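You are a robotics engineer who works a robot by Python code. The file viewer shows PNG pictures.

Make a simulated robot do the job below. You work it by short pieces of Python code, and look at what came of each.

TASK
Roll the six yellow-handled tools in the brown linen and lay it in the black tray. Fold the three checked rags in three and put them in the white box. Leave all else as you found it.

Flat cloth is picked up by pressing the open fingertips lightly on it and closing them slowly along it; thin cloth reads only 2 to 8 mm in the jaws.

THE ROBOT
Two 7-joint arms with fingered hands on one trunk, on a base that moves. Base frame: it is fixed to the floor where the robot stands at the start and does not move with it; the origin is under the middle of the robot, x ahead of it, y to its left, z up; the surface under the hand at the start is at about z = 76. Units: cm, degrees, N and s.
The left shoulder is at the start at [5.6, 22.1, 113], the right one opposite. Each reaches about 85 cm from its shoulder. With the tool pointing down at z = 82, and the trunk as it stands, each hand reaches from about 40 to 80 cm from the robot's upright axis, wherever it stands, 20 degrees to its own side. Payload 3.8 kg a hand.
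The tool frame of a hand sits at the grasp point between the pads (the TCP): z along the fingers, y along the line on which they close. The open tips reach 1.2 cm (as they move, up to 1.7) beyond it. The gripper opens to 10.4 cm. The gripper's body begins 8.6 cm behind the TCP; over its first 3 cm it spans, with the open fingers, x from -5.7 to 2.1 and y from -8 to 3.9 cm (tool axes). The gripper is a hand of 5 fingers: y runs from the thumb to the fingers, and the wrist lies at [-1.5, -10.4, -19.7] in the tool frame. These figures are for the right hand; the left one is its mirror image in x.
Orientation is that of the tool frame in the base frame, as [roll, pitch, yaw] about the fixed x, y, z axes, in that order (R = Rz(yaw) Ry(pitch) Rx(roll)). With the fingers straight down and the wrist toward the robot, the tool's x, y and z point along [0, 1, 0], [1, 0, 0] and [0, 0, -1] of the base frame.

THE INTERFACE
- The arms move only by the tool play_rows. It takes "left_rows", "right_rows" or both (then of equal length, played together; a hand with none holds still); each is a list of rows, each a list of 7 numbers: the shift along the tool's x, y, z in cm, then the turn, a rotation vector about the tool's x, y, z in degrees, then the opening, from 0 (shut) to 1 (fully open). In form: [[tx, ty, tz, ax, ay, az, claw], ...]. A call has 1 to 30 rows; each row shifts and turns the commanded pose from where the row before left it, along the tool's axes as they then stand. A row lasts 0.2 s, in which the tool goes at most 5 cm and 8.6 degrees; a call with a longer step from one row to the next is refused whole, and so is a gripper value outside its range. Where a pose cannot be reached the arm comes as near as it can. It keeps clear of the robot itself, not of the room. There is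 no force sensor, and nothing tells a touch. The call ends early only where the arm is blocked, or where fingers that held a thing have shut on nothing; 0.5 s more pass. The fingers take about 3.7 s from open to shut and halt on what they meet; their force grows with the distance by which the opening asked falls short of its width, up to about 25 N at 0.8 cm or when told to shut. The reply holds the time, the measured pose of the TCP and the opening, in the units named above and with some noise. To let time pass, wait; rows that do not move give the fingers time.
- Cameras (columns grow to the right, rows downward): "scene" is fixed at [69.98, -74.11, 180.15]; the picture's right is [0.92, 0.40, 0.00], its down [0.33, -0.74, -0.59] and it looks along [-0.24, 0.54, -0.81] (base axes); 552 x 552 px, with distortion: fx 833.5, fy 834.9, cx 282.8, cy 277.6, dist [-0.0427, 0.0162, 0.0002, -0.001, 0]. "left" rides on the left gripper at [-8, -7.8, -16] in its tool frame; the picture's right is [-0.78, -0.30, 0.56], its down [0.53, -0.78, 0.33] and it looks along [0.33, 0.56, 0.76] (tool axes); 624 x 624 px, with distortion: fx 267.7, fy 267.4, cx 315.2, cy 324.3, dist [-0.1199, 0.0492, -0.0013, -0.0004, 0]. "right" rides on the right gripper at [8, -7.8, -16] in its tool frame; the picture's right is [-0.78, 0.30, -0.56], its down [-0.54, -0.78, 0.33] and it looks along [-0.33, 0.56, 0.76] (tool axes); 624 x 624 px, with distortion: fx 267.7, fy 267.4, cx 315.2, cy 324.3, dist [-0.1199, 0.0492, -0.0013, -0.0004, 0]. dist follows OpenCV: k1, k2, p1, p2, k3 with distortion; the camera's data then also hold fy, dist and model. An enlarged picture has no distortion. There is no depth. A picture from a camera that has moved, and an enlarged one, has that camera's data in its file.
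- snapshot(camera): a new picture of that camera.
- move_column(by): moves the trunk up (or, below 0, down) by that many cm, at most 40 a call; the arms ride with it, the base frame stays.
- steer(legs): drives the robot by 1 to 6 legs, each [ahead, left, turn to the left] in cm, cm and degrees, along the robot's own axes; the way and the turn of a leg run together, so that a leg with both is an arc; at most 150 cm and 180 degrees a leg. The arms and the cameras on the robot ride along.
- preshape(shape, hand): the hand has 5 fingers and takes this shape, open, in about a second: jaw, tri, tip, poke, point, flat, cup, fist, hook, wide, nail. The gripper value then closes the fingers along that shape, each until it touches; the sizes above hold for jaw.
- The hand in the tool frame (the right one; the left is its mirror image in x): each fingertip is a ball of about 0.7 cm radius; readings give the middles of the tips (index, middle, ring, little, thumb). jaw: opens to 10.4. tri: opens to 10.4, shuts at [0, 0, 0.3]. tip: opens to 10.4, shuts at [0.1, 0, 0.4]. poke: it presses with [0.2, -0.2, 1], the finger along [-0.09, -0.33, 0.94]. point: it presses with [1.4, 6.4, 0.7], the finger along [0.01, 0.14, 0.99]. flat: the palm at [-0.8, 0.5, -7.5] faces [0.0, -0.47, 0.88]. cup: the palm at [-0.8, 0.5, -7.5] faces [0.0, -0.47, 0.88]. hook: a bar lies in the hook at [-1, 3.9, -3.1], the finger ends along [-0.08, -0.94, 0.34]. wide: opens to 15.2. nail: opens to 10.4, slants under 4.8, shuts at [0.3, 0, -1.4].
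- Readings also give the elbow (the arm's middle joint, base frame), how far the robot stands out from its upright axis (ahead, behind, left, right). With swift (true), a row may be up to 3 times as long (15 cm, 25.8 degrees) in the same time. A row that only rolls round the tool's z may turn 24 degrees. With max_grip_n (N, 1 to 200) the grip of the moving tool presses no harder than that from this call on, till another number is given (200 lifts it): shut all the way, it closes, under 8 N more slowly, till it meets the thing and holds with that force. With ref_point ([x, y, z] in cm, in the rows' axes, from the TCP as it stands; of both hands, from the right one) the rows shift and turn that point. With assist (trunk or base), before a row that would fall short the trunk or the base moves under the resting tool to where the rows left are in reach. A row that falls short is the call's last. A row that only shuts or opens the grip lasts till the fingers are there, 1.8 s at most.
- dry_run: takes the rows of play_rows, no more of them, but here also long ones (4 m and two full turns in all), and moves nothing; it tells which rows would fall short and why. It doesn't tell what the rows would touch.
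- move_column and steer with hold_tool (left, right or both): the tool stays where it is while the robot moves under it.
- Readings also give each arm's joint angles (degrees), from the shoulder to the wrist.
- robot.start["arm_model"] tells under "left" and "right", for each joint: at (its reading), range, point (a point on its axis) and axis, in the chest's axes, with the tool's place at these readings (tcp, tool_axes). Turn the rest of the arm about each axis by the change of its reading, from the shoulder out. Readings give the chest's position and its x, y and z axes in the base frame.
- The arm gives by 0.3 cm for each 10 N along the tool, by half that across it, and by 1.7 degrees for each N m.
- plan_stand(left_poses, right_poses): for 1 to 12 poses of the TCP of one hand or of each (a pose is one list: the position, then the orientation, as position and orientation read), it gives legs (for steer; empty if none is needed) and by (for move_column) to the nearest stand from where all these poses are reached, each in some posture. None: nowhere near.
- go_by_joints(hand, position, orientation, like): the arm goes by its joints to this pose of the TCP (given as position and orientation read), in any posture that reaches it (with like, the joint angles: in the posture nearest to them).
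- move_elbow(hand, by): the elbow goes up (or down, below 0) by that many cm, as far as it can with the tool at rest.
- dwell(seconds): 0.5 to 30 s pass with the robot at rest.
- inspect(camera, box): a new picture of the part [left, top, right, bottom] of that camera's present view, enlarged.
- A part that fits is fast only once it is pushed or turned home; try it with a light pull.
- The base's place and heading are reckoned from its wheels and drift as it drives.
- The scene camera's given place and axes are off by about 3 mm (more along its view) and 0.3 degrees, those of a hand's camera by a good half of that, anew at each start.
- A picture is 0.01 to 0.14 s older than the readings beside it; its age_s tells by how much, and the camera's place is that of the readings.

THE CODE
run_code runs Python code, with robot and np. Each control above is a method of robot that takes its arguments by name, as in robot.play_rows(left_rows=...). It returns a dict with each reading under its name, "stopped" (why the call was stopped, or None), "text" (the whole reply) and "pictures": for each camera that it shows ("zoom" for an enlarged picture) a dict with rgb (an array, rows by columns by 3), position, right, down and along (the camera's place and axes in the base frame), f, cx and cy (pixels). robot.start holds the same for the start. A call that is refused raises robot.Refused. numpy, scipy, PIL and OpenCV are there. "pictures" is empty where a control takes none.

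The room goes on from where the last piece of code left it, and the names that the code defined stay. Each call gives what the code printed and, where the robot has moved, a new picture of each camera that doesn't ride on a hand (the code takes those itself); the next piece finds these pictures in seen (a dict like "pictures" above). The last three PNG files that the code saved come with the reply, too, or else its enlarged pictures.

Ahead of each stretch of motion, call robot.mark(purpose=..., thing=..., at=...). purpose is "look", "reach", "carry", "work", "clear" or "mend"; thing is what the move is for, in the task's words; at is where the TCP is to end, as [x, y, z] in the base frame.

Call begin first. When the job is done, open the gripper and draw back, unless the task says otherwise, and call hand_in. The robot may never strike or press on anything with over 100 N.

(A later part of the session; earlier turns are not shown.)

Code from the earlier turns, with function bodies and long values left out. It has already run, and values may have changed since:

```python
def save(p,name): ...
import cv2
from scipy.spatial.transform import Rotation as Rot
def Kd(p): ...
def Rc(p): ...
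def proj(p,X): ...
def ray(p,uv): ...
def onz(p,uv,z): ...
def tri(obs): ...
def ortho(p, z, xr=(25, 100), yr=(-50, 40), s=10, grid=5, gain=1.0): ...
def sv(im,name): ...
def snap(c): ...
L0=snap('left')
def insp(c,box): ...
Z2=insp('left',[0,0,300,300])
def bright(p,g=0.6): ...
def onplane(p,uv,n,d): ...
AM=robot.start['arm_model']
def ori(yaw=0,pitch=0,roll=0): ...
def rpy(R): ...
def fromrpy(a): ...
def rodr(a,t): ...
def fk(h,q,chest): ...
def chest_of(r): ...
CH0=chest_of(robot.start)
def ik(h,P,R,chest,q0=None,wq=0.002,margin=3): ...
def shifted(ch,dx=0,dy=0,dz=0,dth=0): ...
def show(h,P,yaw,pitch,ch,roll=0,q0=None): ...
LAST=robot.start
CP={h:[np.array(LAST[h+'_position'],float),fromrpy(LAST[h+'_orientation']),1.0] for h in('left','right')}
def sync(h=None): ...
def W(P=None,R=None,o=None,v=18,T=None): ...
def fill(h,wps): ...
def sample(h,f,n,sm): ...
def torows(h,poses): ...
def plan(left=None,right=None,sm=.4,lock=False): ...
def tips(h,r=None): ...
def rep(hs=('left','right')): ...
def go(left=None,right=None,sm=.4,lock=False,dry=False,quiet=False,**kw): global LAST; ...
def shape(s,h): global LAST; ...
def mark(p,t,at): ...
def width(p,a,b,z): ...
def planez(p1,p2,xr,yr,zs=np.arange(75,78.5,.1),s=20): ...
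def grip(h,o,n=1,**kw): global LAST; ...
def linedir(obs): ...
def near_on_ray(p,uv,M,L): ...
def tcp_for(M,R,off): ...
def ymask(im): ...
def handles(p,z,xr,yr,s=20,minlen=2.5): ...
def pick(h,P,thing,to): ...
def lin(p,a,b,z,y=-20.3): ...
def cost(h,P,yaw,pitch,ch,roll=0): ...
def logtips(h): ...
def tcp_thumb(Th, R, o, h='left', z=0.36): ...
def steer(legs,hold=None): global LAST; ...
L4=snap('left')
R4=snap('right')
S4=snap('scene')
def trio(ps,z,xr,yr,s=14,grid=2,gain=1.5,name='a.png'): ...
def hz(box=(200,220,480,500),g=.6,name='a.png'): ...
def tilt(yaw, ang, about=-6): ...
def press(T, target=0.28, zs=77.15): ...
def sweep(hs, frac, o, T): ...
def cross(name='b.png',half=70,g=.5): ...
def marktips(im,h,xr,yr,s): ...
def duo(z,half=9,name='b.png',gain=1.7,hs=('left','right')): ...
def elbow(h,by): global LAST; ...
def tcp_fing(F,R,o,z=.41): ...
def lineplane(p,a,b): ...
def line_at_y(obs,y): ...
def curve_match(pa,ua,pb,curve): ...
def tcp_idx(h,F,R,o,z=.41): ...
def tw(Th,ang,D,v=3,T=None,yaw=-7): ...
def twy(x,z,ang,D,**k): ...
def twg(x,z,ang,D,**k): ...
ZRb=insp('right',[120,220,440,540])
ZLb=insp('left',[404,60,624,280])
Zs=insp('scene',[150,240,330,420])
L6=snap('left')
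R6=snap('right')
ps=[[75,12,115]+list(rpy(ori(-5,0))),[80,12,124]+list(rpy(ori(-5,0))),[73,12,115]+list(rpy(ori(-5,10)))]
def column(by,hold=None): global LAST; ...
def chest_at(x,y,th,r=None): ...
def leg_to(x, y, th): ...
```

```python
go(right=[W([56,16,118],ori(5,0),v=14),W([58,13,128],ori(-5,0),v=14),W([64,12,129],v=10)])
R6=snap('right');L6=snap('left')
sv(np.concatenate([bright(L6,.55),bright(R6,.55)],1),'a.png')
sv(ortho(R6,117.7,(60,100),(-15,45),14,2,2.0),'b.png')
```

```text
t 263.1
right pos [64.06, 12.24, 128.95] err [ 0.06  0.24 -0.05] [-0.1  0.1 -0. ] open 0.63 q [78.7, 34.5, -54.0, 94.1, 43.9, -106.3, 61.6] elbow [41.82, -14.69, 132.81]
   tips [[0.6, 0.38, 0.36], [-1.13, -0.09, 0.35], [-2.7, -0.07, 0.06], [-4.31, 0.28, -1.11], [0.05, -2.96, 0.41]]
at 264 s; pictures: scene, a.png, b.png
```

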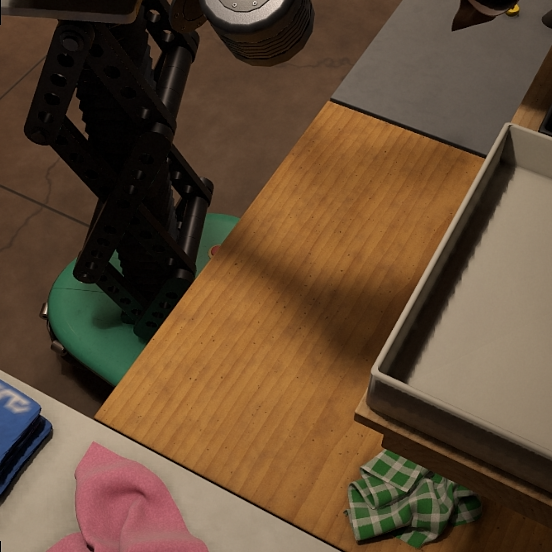

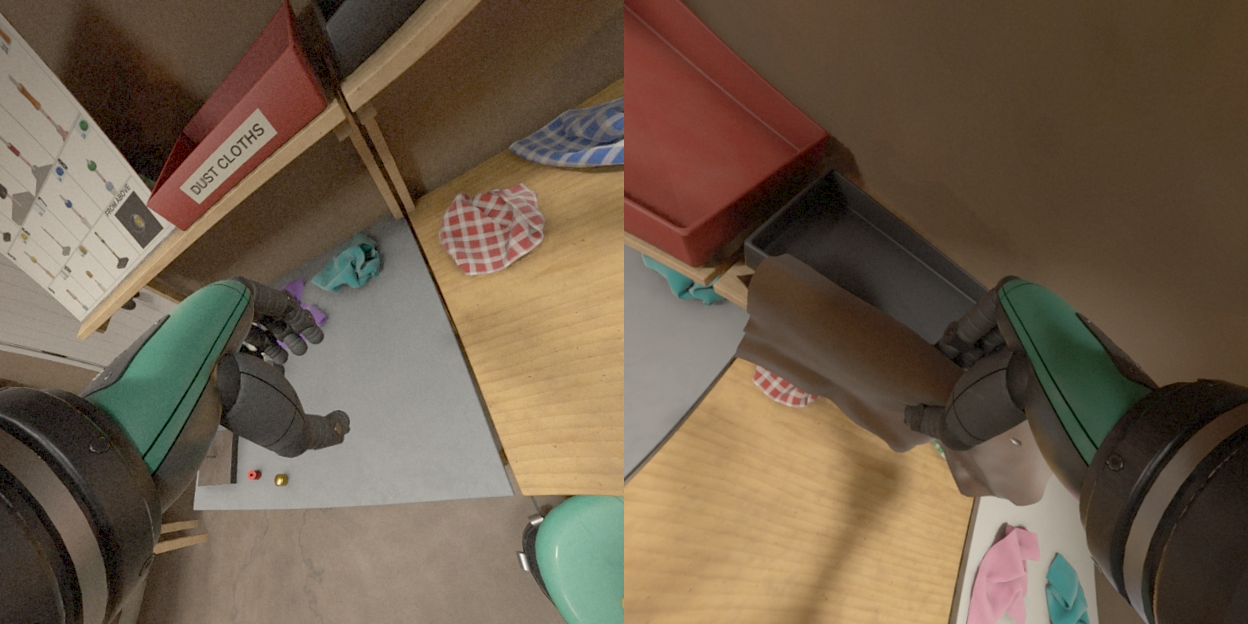

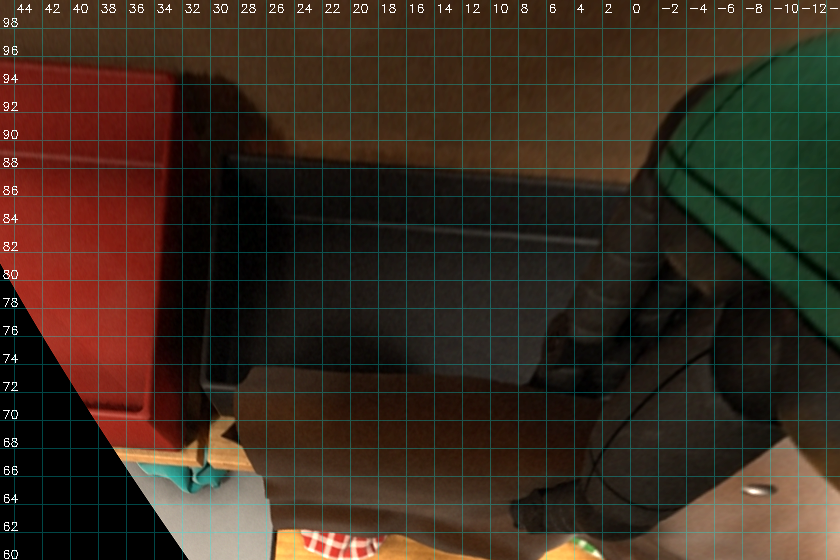

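```python
print('rim FL',tri([(Z2,(24,257)),(R6,(122,243))]))
go(right=[W([76,12.6,126],ori(-5,10),v=10),W([82.8,12.3,122.3],ori(-5,15),v=7)])
R7=snap('right');sv(bright(R7,.5),'a.png')
sv(ortho(R7,117.7,(64,96),(-10,36),16,2,2.5),'b.png')
```

```text
rim FL (array([ 72.32,  30.23, 118.01]), [0.1, 0.1])
t 267.6
right pos [82.8, 12.5, 122.27] err [ 0.    0.2  -0.03] [-0.2  0.   0.1] open 0.63 q [79.7, 22.0, -61.8, 53.6, 27.5, -68.7, 52.1] elbow [42.48, -8.1, 132.4]
   tips [[0.63, 0.19, 0.4], [-1.13, -0.09, 0.35], [-2.7, -0.07, 0.06], [-4.31, 0.28, -1.11], [-0.08, -3.04, 0.28]]
at 268 s; pictures: scene, a.png, b.png
```

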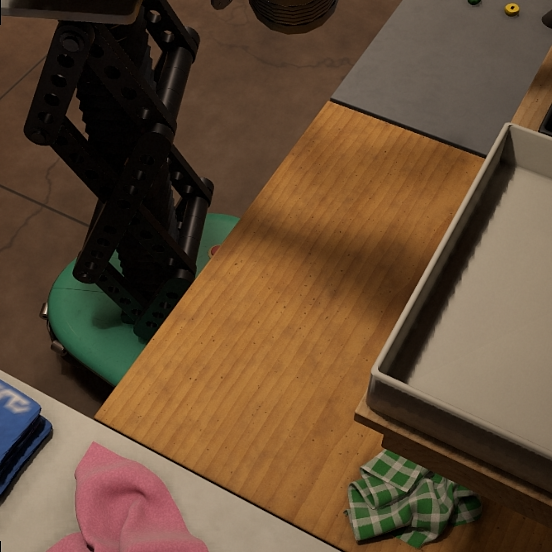

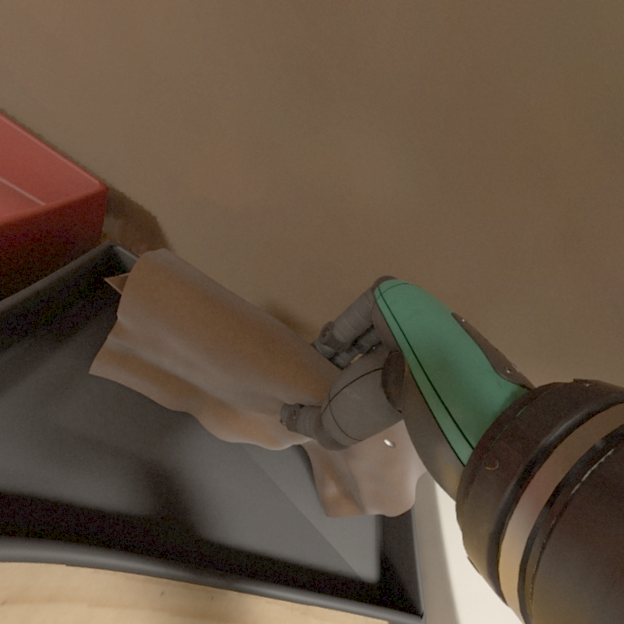

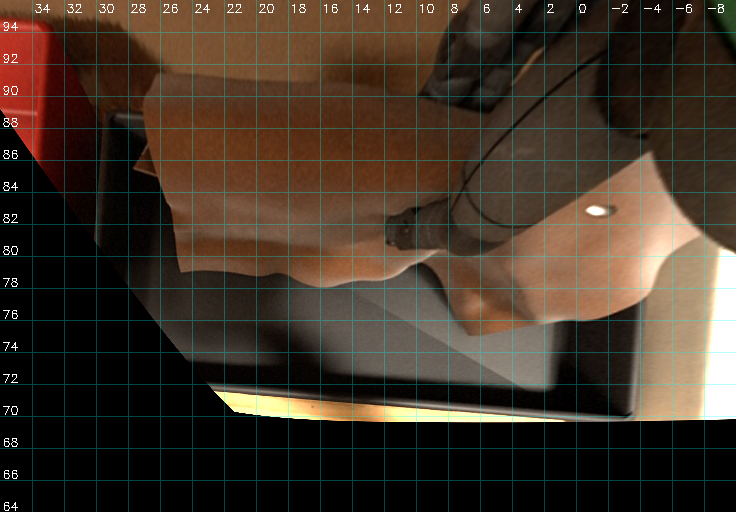

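```python
go(right=[W([83.8,12.6,120.4],ori(-5,15),v=4),W([81.6,12.8,119.3],ori(-5,12),v=4),W([79.6,13,117.9],ori(-5,7),v=4),W([78.3,13.1,116.5],ori(-5,2),v=4)],sm=.3)
R8=snap('right');sv(bright(R8,.5),'a.png')
```

```text
t 271.0
right pos [78.29, 13.31, 116.57] err [-0.01  0.21  0.07] [-0.  -0.1  0.1] open 0.63 q [75.4, 21.6, -59.1, 55.4, 34.2, -76.2, 50.1] elbow [42.08, -8.1, 130.41]
   tips [[0.68, 0.31, 0.32], [-1.13, -0.09, 0.35], [-2.7, -0.07, 0.06], [-4.31, 0.28, -1.11], [-0.08, -3.04, 0.28]]
at 271 s; pictures: scene, a.png
```

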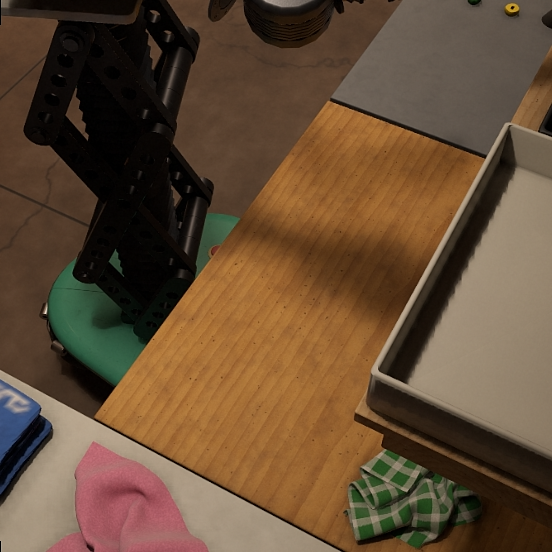

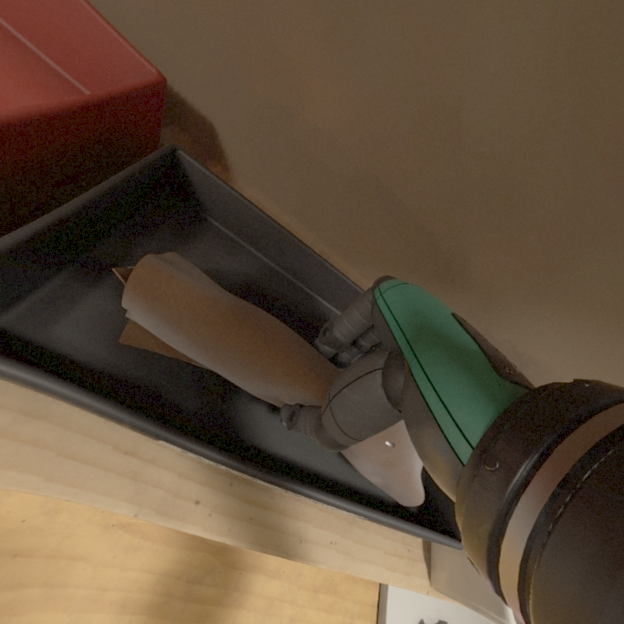

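```python
Zr=insp('right',[70,220,290,440]);sv(bright(Zr,.4),'a.png')
Zr2=insp('right',[270,360,470,560]);sv(bright(Zr2,.45),'b.png')
print(onz(R8,(120,341),113.8),onz(R8,(185,360),113.8),onz(R8,(128,318),115))
```

```text
[ 75.84625385  25.05791149 113.8       ] [ 76.44276939  21.17378087 113.8       ] [ 76.93270752  25.2148455  115.        ]
at 271 s; pictures: a.png, b.png
```

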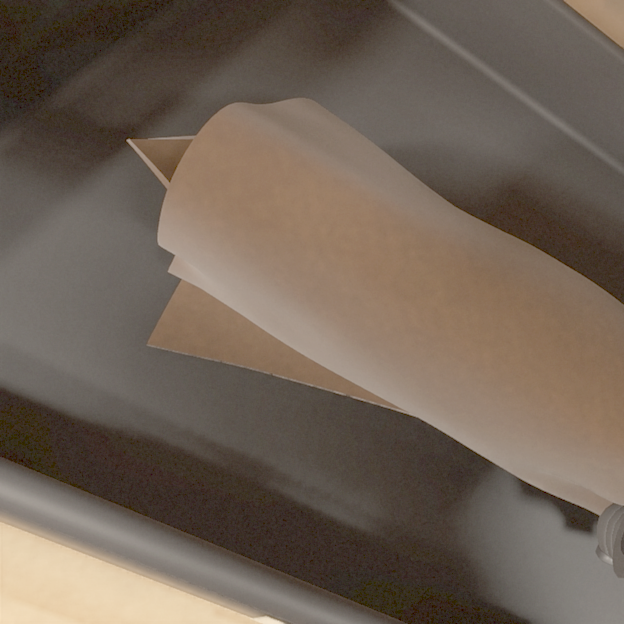

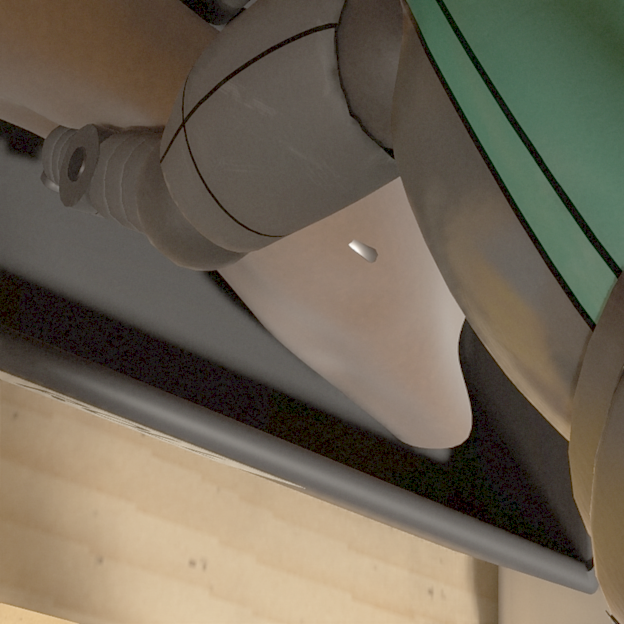

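```python
def full(z):
    d=dict(L0);d.update({k:z[k] for k in('position','right','down','along')});return d
La,Ra=full(ZLb),full(ZRb)
T0=np.array([42.46,-20.32,85.22]);Rh=ori(-9.5,0)
def rel(X): return ((np.array(X)-T0)@Rh).round(1)
X,e=tri([(La,(462,297)),(Ra,(112,345))]);print('left corner',X,e,rel(X))
X,e=tri([(La,(448,261)),(Ra,(124,315))]);print('left upper kink',X,e,rel(X))
X,e=tri([(ZLb,(345,525)),(ZRb,(165,345))]);print('edge 1',X,e,rel(X))
X,e=tri([(ZLb,(598,333)),(ZRb,(310,435))]);print('edge mid',X,e,rel(X))
Zs_=Zs
X,e=tri([(Zs,(92,436)),(ZRb,(425,520))]);print('right corner',X,e,rel(X))
```

```text
left corner [41.16 -7.55 78.31] [0.31, 0.31] [12.4 -3.4  6.9]
left upper kink [41.92 -8.08 83.1 ] [0.37, 0.37] [12.  -2.6  2.1]
edge 1 [ 39.57 -15.11  76.78] [0.19, 0.19] [ 4.7 -3.7  8.4]
edge mid [ 37.25 -23.48  76.46] [0.25, 0.25] [-4.  -4.6  8.8]
right corner [ 34.79 -29.    79.37] [0.02, 0.02] [-9.8 -6.1  5.8]
at 271 s; pictures: none, as the robot has not moved
```

```python
mark('mend','brown linen roll (wind the tail under it again)',[78.2,13.1,115.2])
go(right=[W([79,13,121],ori(-5,3),v=6),W([81,12.8,125],ori(-5,5),v=6),W([85,12.5,124.3],ori(-5,8),v=6)],sm=.3)
R9=snap('right');sv(bright(R9,.45),'a.png')
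Zr=insp('right',[60,290,400,624]);sv(bright(Zr,.4),'b.png')
```

```text
t 274.4
right pos [84.95, 12.65, 124.27] err [-0.05  0.15 -0.03] [ 0.1 -0.  -0.2] open 0.63 q [92.0, 4.5, -58.4, 14.5, 35.1, -60.9, 35.2] elbow [41.19, 0.6, 138.61]
   tips [[0.68, 0.31, 0.32], [-1.13, -0.09, 0.35], [-2.7, -0.07, 0.06], [-4.31, 0.28, -1.11], [-0.08, -3.04, 0.28]]
at 276 s; pictures: scene, a.png, b.png
```

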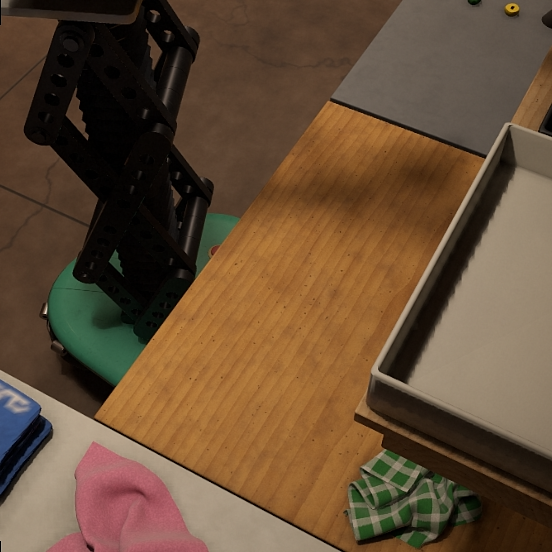

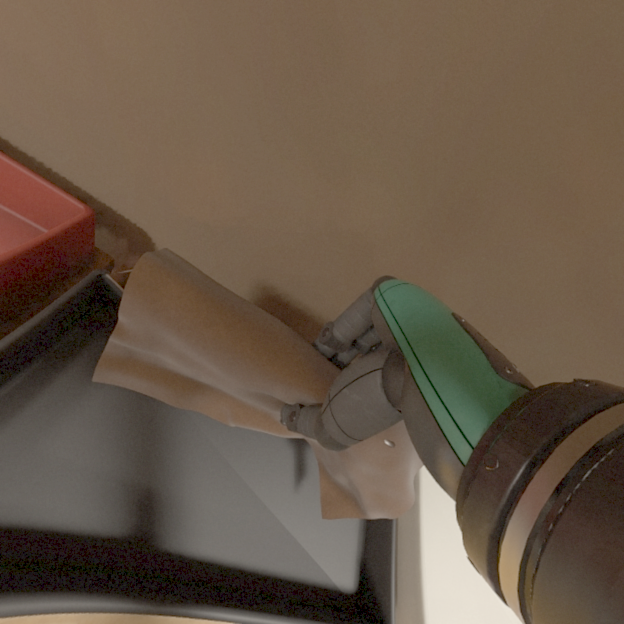

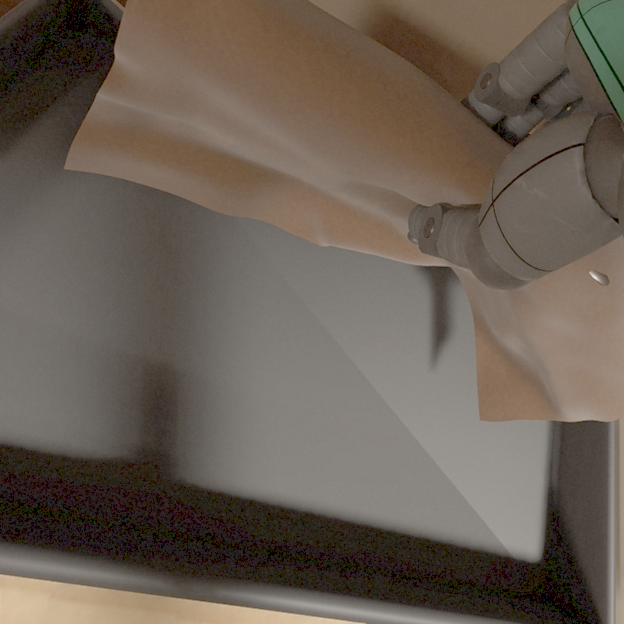

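```python
go(right=[W([84.7,12.5,122.6],ori(-5,8),v=5),W([80.8,12.8,120.4],ori(-5,6),v=5)],sm=.3)
R10=snap('right');sv(bright(R10,.45),'b.png')
go(right=[W([79,13,118.4],ori(-5,3),v=4),W([78.1,13.1,116.4],ori(-5,0),v=4)],sm=.3)
R11=snap('right');sv(bright(R11,.45),'a.png')
```

```text
t 281.5
right pos [80.85, 12.95, 120.41] err [0.05 0.15 0.01] [-0.2 -0.2  0. ] open 0.63 q [79.8, 19.3, -59.1, 49.4, 32.7, -73.6, 47.5] elbow [42.41, -6.8, 132.5]
   tips [[0.68, 0.31, 0.32], [-1.13, -0.09, 0.35], [-2.7, -0.07, 0.06], [-4.31, 0.28, -1.11], [-0.08, -3.04, 0.28]]
t 283.7
right pos [78.07, 13.27, 116.45] err [-0.03  0.17  0.05] [-0.1  0.1 -0. ] open 0.63 q [76.5, 20.9, -59.9, 53.0, 36.6, -76.8, 49.0] elbow [42.2, -7.71, 130.9]
   tips [[0.68, 0.31, 0.32], [-1.13, -0.09, 0.35], [-2.7, -0.07, 0.06], [-4.31, 0.28, -1.11], [-0.08, -3.04, 0.28]]
at 284 s; pictures: scene, b.png, a.png
```

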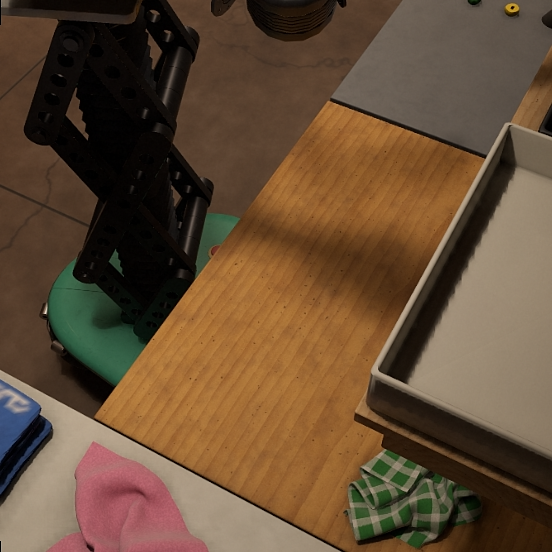

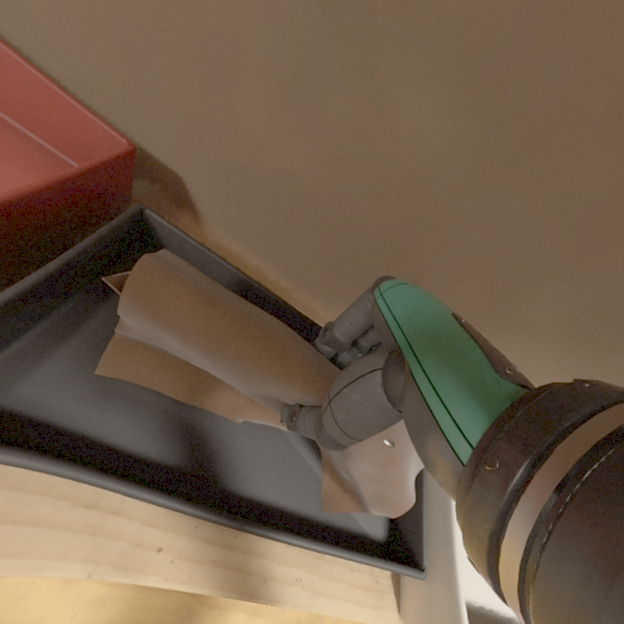

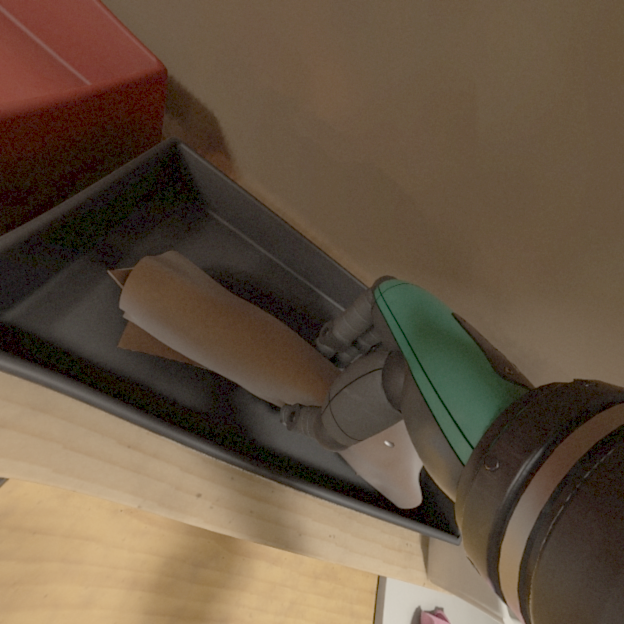

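```python
for nm,p,us in(('R9',R9,[(93,380),(170,405),(235,425),(300,437),(322,518)]),('R10',R10,[(96,374),(170,398),(245,421),(283,429),(323,512)]),('R11',R11,[(118,346),(190,364)])):
    print(nm,p['position'])
    for u in us: print('  ',u,[onz(p,u,z).round(1)[:2] for z in(113.7,115.5,117.5)])
Zr=insp('right',[150,280,330,460]);sv(bright(Zr,.35),'a.png')
sv(np.concatenate([cv2.resize(bright(p,.4)[240:540,70:440],None,fx=1.7,fy=1.7,interpolation=cv2.INTER_CUBIC) for p in(R9,R10)],1),'b.png')
```

```text
R9 [ 75.74  21.59 139.  ]
   (93, 380) [array([82.1, 25.6]), array([81.6, 25.3]), array([81.1, 25. ])]
   (170, 405) [array([82.4, 19.6]), array([81.9, 19.7]), array([81.4, 19.9])]
   (235, 425) [array([82.7, 13.5]), array([82.2, 14.1]), array([81.6, 14.7])]
   (300, 437) [array([83.7,  6.2]), array([83.2,  7.3]), array([82.5,  8.5])]
   (322, 518) [array([76.7,  2. ]), array([76.6,  3.4]), array([76.6,  4.9])]
R10 [ 72.14  21.83 135.4 ]
   (96, 374) [array([77.2, 25.3]), array([76.8, 25. ]), array([76.3, 24.7])]
   (170, 398) [array([77.5, 20.4]), array([77.1, 20.5]), array([76.6, 20.6])]
   (245, 421) [array([77.9, 14.2]), array([77.5, 14.9]), array([76.9, 15.6])]
   (283, 429) [array([78.4, 10.6]), array([77.9, 11.6]), array([77.3, 12.6])]
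   (323, 512) [array([72.8,  5. ]), array([72.7,  6.4]), array([72.7,  7.9])]
R11 [ 71.04  21.96 132.39]
   (118, 346) [array([75.2, 25. ]), array([74.8, 24.7]), array([74.4, 24.4])]
   (190, 364) [array([76. , 20.7]), array([75.6, 20.9]), array([75., 21.])]
at 284 s; pictures: a.png, b.png
```

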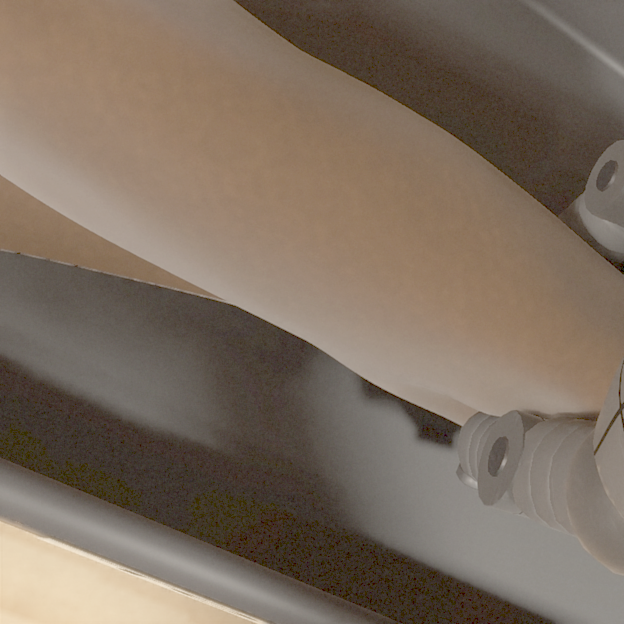

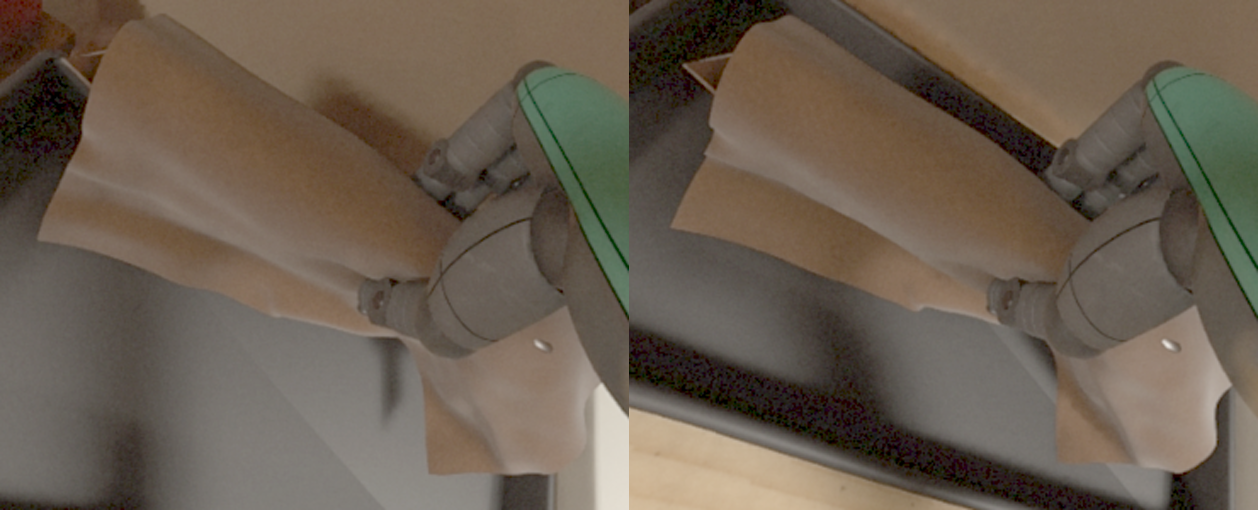

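```python
mark('mend','brown linen roll (turn it end for end on the bench)',[47,5,77.8])
w=[W([78,13,126.5],ori(-5,5),v=10),W([60,11,127],ori(0,10),v=16),W([51,4,110],ori(40,5),v=16),W([47,-3.5,87],ori(85,0),v=16)]
go(right=w,dry=True)
q=show('left',[47,5,78],-95,0,chest_at(7,0,-10));show('left',[82,13,116],-5,0,chest_at(7,0,-10));show('left',[70,13,123],-5,0,chest_at(7,0,-10));show('left',[47,5,78],-95,0,chest_of(LAST));show('right',[47,5,78],-95,0,chest_of(LAST))
```

```text
27 rows; every row is in reach
right fingertips at the last pose, as now bent (base frame): [[46.4, -2.9, 86.6], [48.1, -3.5, 86.6], [49.7, -3.5, 86.9], [51.3, -3.4, 88.1], [46.7, -6.3, 86.7]]
l [47, 5, 78] -95 0 0 err 0.00 [ 17.  26. -40.  71.  71. -57. -78.] elbow [ 24.  31. 111.] wrist [49. 15. 98.]
l [82, 13, 116] -5 0 0 err 0.01 [ 74.  19. -42.  41.  37. -67.  16.] elbow [ 41.  25. 130.] wrist [ 72.  15. 136.]
l [70, 13, 123] -5 0 0 err 0.00 [ 63.  36. -38.  88.  41. -91.  33.] elbow [ 37.  34. 127.] wrist [ 60.  15. 143.]
l [47, 5, 78] -95 0 0 err 2.31 [ 46. -20. -89.  19. 103. -46. -94.] elbow [ 22.  27. 118.] wrist [46. 16. 99.]
r [47, 5, 78] -95 0 0 err 0.00 [  14.   -0.  -25.   63.  -20. -103.  135.] elbow [ 22.  -4. 109.] wrist [46. 16. 98.]
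at 284 s; pictures: scene
```

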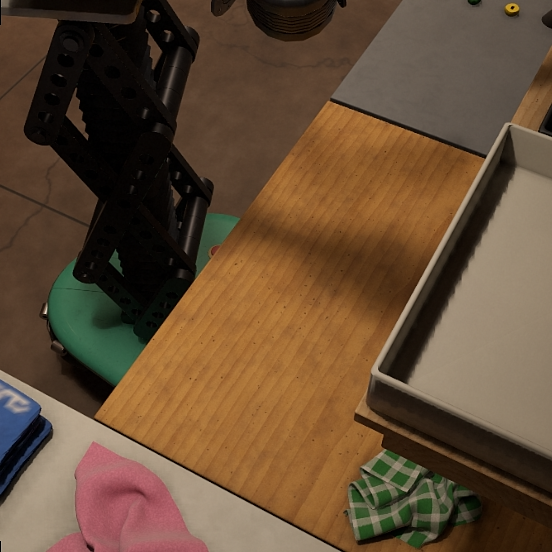

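```python
import inspect as _i
print(CP)
p=snap('scene'); sv(p['rgb'],'s.png')
r=snap('right'); sv(r['rgb'],'r.png')
l=snap('left'); sv(l['rgb'],'l.png')
```

```text
{'left': [array([ 43.23,  42.19, 109.1 ]), array([[-0.13398537,  0.9873215 ,  0.08511273],
       [ 0.99097716,  0.13379198,  0.00799815],
       [-0.00349065,  0.0854164 , -0.99633923]]), 0.5], 'right': [array([ 78.1,  13.1, 116.4]), array([[ 8.71557427e-02,  9.96194698e-01, -3.16597945e-18],
       [ 9.96194698e-01, -8.71557427e-02,  3.45506029e-18],
       [ 3.16597945e-18, -3.45506029e-18, -1.00000000e+00]]), 0.0]}
at 284 s; pictures: s.png, r.png, l.png
```

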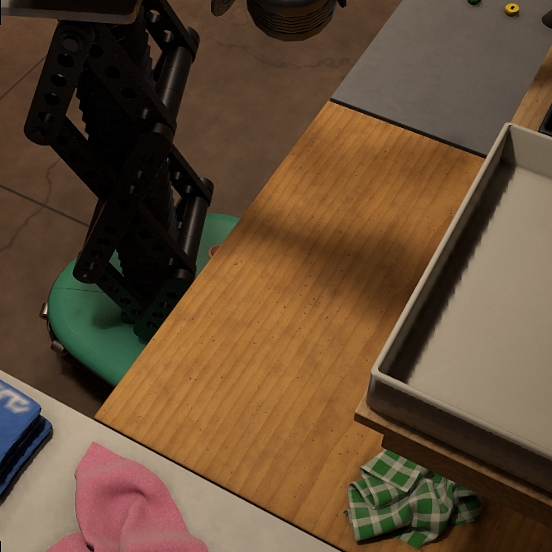

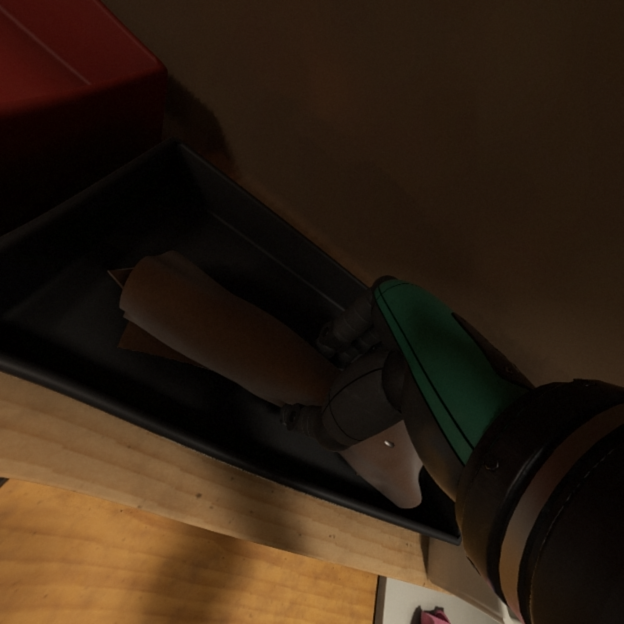

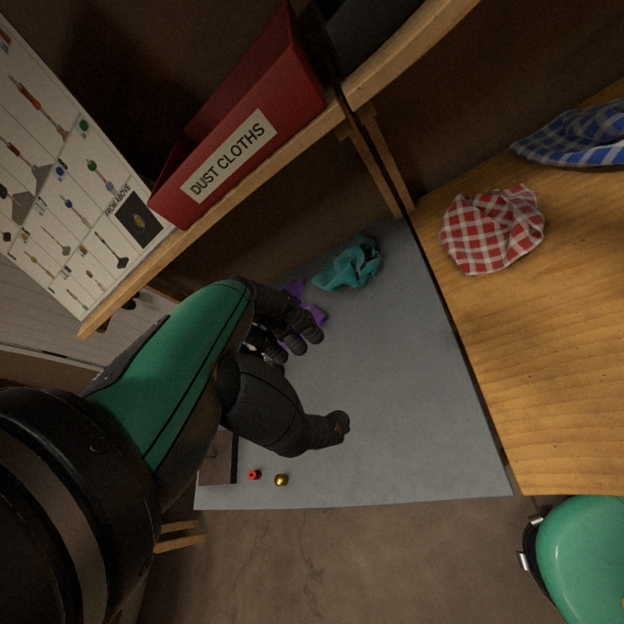

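```python
a=insp('right',[80,220,240,380]); b=insp('right',[290,380,450,540])
sv(np.concatenate([bright(a,.45),bright(b,.5)],1),'a.png')
```

```text
at 284 s; pictures: a.png
```

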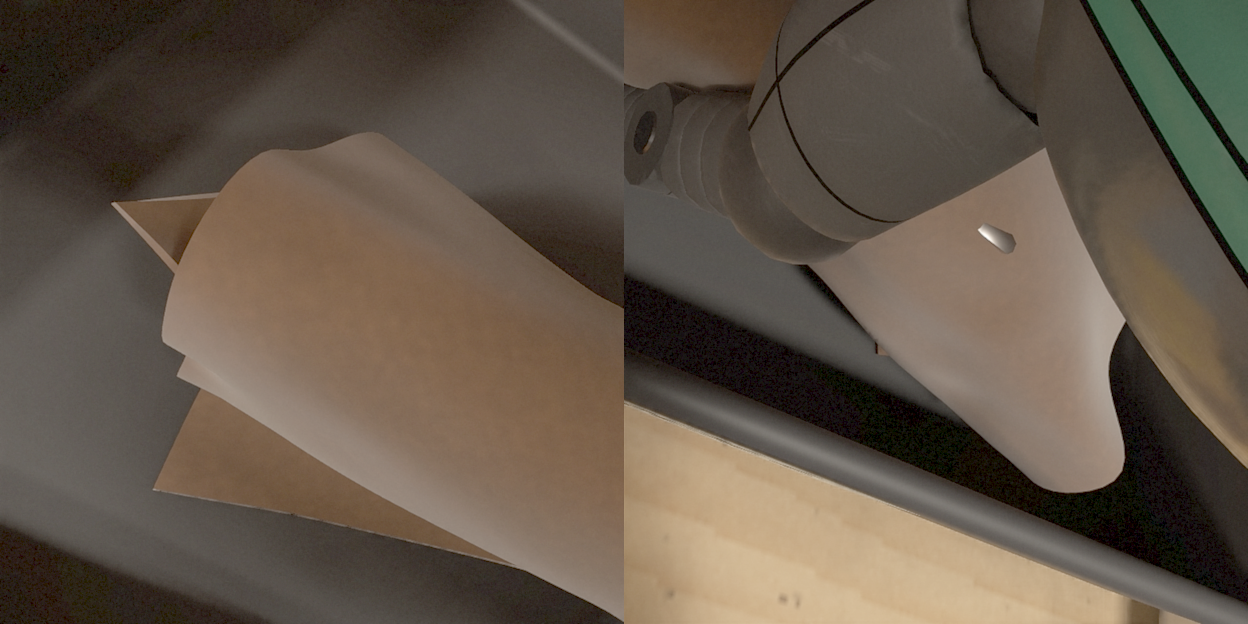

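```python
mark('mend','brown linen roll',[47,-3.5,87])
print([ (x['P'],x['v']) for x in w])
go(right=w)
p=snap('scene'); 
z=insp('scene',[180,130,400,350]); sv(bright(z,.7),'a.png')
r=snap('right'); sv(bright(r,.7),'r.png')
```

```text
[([78, 13, 126.5], 10), ([60, 11, 127], 16), ([51, 4, 110], 16), ([47, -3.5, 87], 16)]
t 289.8
right pos [46.97, -3.34, 87.04] err [-0.03  0.16  0.04] [ 0.1 -0.   0.2] open 0.63 q [29.0, 71.1, -69.0, 97.3, 107.3, -32.4, -69.2] elbow [27.81, -31.79, 126.09]
   tips [[0.68, 0.31, 0.32], [-1.13, -0.09, 0.35], [-2.7, -0.07, 0.06], [-4.31, 0.28, -1.11], [-0.08, -3.04, 0.28]]
at 291 s; pictures: scene, a.png, r.png
```

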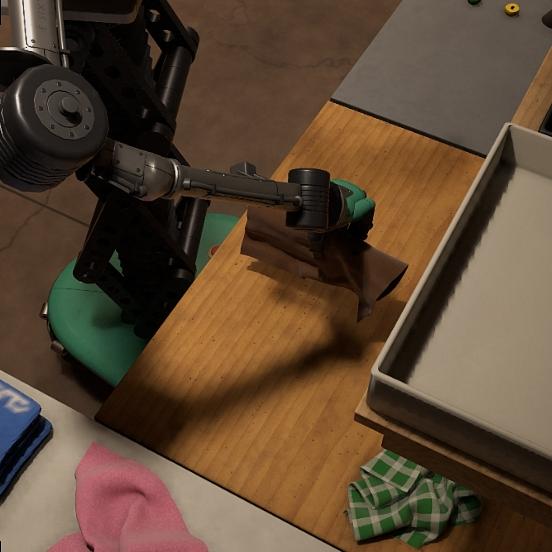

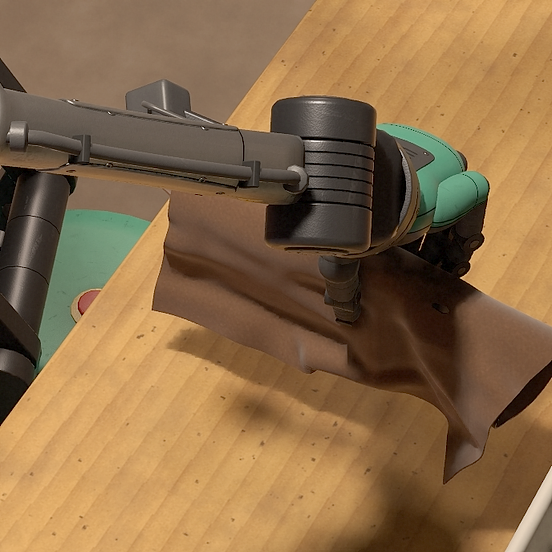

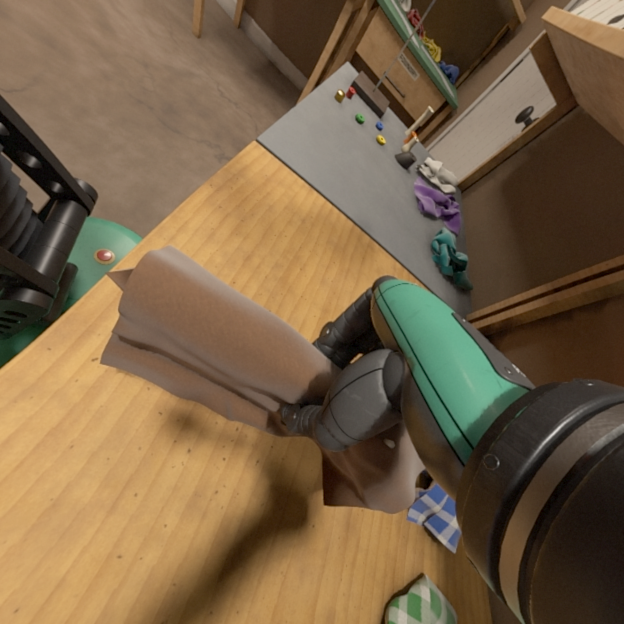

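```python
z=insp('scene',[270,205,400,335]); sv(bright(z,.5),'a.png')
z2=insp('right',[180,330,440,590]); sv(bright(z2,.7),'b.png')
z3=insp('scene',[235,190,335,290]); sv(bright(z3,.5),'c.png')
```

```text
at 291 s; pictures: a.png, b.png, c.png
```

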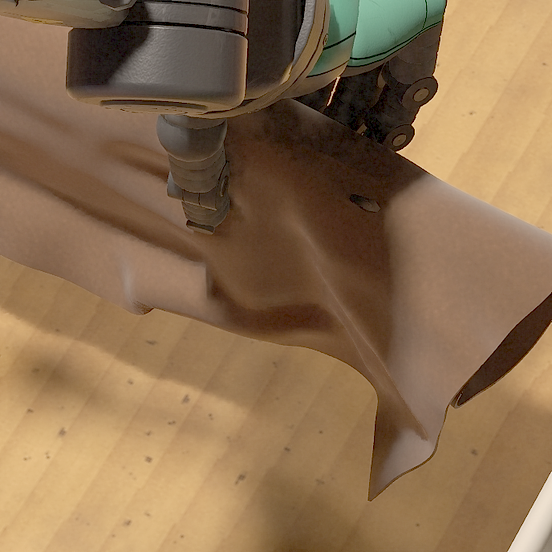

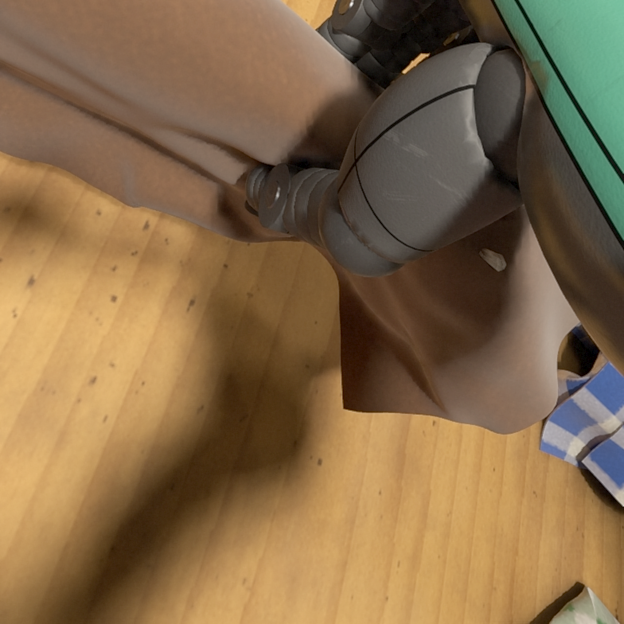

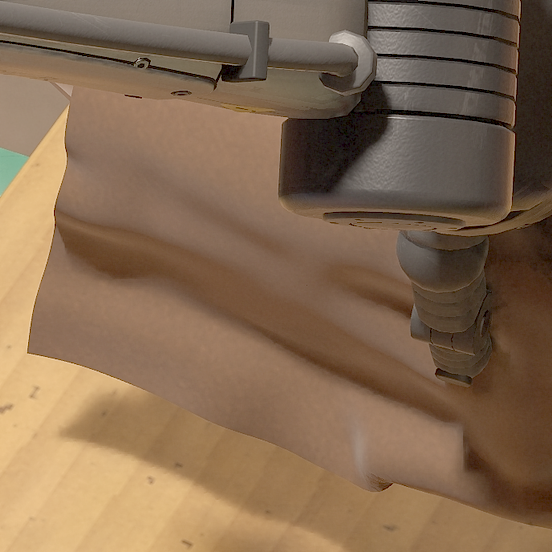

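```python
z4=insp('right',[85,235,285,435]); sv(bright(z4,.7),'b.png')
print(tri([(z3,(30,355)),(r,(101,361))]))
print(tri([(z,(370,500)),(z2,(343,408))]))
print(tri([(z3,(378,490)),(z2,(135,205))]))
print(tri([(z3,(55,215)),(r,(113,333))]))
z5=insp('scene',[290,225,350,285]); sv(bright(z5,.5),'c.png')
l=snap('left'); sv(bright(l,.7),'l.png')
```

```text
(array([34.04, -7.01, 81.46]), [0.41, 0.41])
(array([ 54.08, -11.6 ,  81.91]), [0.18, 0.18])
(array([44.17, -7.49, 81.68]), [0.17, 0.17])
(array([34.79, -6.49, 87.23]), [0.42, 0.42])
at 291 s; pictures: b.png, c.png, l.png
```

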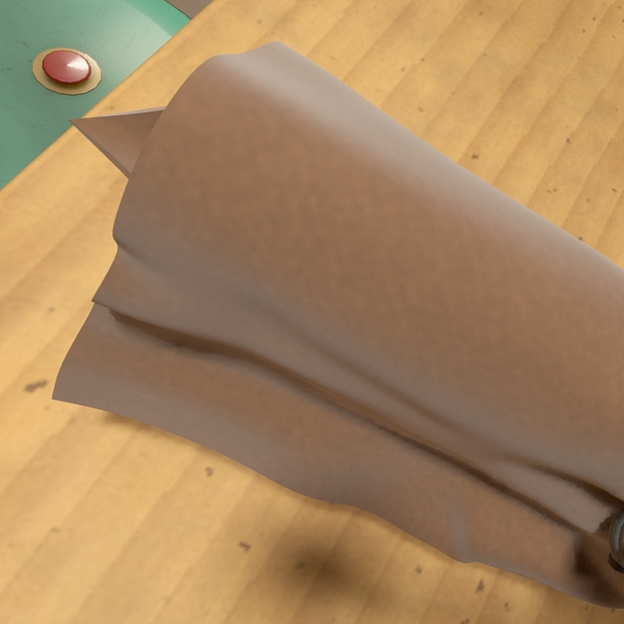

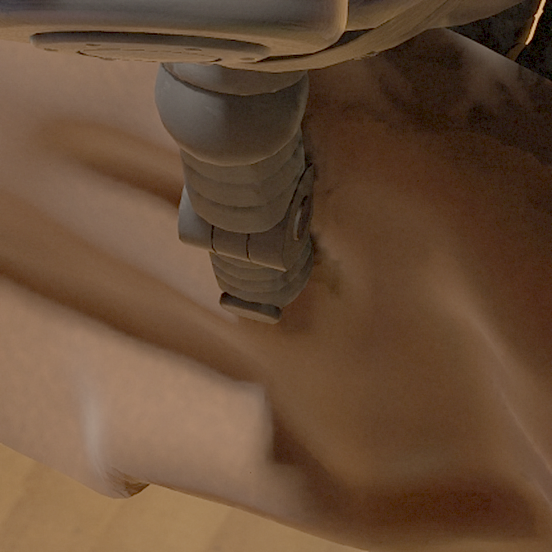

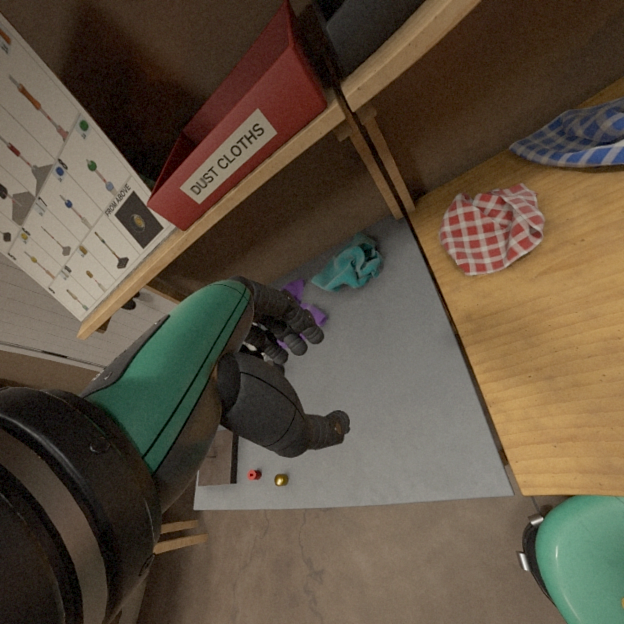

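```python
ch=chest_of(LAST);print(ch[0],AM['right']['range'])
for y in (3,5,7,9):
    q=np.array(LAST['right_joint angles'] if 'right_joint angles' in LAST else [29.0, 71.1, -69.0, 97.3, 107.3, -32.4, -69.2])
    for yaw in (85,55,25,-5,-35,-65,-95):
        qq,e,pts=ik('right',np.array([47,y,84.]),ori(yaw),ch,q);q=qq
    show('right',[47,y,77.8],-95,0,ch,q0=q)
print([k for k in LAST])
```

```text
[  2.88  11.5  136.19] [[-66.0, 170.0], [-23.0, 147.0], [-147.0, 147.0], [2.0, 144.0], [-164.0, 164.0], [-115.0, 115.0], [-172.0, 172.0]]
r [47, 3, 77.8] -95 0 0 err 0.00 [  9. -11.  -4.  65. -42. -96. 123.] elbow [ 19.  -1. 108.] wrist [46. 14. 98.]
r [47, 5, 77.8] -95 0 0 err 0.00 [ 12. -11.  -7.  62. -40. -97. 126.] elbow [ 20.   0. 109.] wrist [46. 16. 98.]
r [47, 7, 77.8] -95 0 0 err 0.00 [ 14. -12.  -9.  58. -39. -97. 129.] elbow [ 21.   1. 109.] wrist [46. 18. 98.]
r [47, 9, 77.8] -95 0 0 err 0.00 [ 17. -13. -10.  53. -38. -98. 132.] elbow [ 22.   2. 110.] wrist [46. 20. 98.]
['stopped', 'text', 'clock', 'left_position', 'left_orientation', 'left_opening', 'left_shape', 'left_fingertips', 'left_joint angles', 'left_elbow', 'right_position', 'right_orientation', 'right_opening', 'right_shape', 'right_fingertips', 'right_joint angles', 'right_elbow', "right joints allow a turn about the tool's z of", 'trunk travel left (down, up)', 'robot x, y, heading', 'stands out', 'chest position', 'chest axes', 'pictures']
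at 291 s; pictures: none, as the robot has not moved
```

```python
mark('mend','brown linen roll',[47,6,77.9])
go(right=[W([47,-3.5,83],v=8),W([47,0,80.2],v=6),W([47,4,79.0],v=6),W([47,6,78.0],v=4)])
z=insp('scene',[240,170,420,350]); sv(bright(z,.55),'a.png')
r=snap('right'); sv(bright(r,.7),'r.png')
```

```text
t 294.7
right pos [47.03, 6.18, 78.18] err [0.03 0.18 0.18] [ 0.  -0.   0.1] open 0.63 q [32.2, 48.7, -75.8, 79.4, 96.8, -27.6, -63.0] elbow [30.8, -23.9, 118.41]
   tips [[0.55, 0.21, 0.39], [-1.13, -0.09, 0.35], [-2.7, -0.07, 0.06], [-4.31, 0.28, -1.11], [0.01, -2.86, 0.3]]
at 295 s; pictures: scene, a.png, r.png
```

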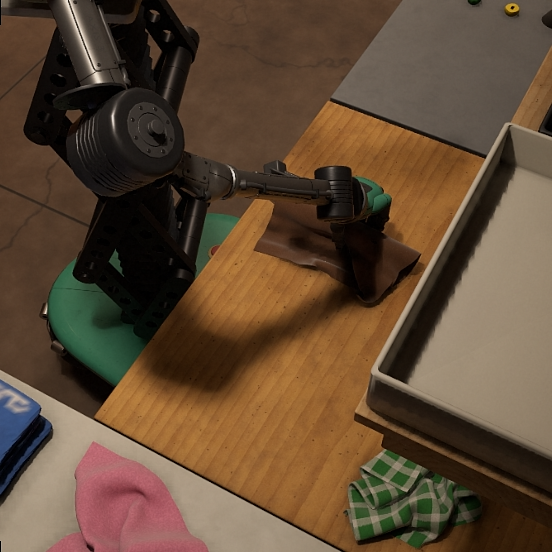

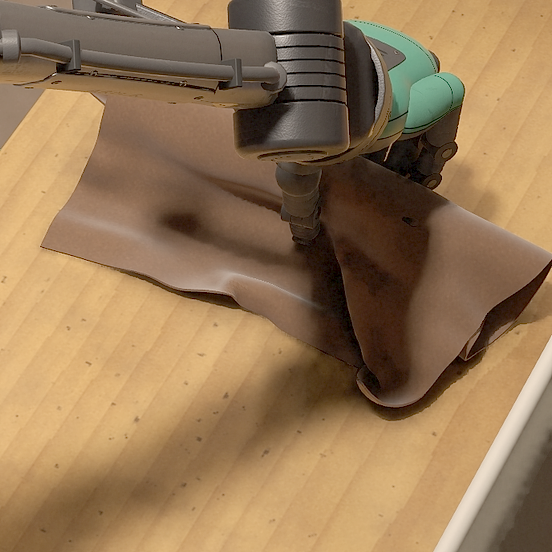

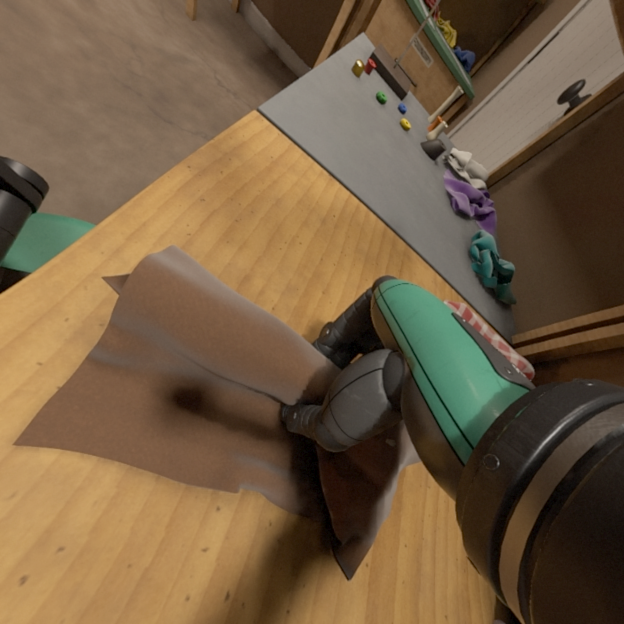

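```python
mark('mend','brown linen roll',[47,4.5,85])
w=[W([47,6,78.3],o=.62,T=2.0),W([47,5.7,85],o=.75,v=10),W([47,5,86],ori(0),.9,v=10),W([47,4.5,85],ori(-95),.9,v=10)]
go(right=w,dry=True)
go(right=w)
z=insp('scene',[240,170,420,350]); sv(bright(z,.55),'a.png')
r=snap('right'); sv(bright(r,.7),'r.png')
```

```text
41 rows; every row is in reach
right fingertips at the last pose, as now bent (base frame): [[47.6, 4.5, 84.6], [45.9, 4.9, 84.6], [44.3, 4.9, 84.9], [42.7, 4.8, 86.1], [47.2, 7.6, 84.7]]
t 305.8
right pos [46.99, 4.67, 85.08] err [-0.01  0.17  0.08] [ 0.1 -0.  -0.2] open 9.03 q [11.5, 2.6, -24.1, 80.3, -20.6, -115.3, 129.7] elbow [21.39, -6.0, 108.0]
   tips [[0.61, 5.25, 0.4], [-1.09, 5.29, 0.37], [-2.78, 5.39, -0.04], [-4.31, 5.44, -1.65], [-0.04, -5.45, 0.29]]
at 306 s; pictures: scene, a.png, r.png
```

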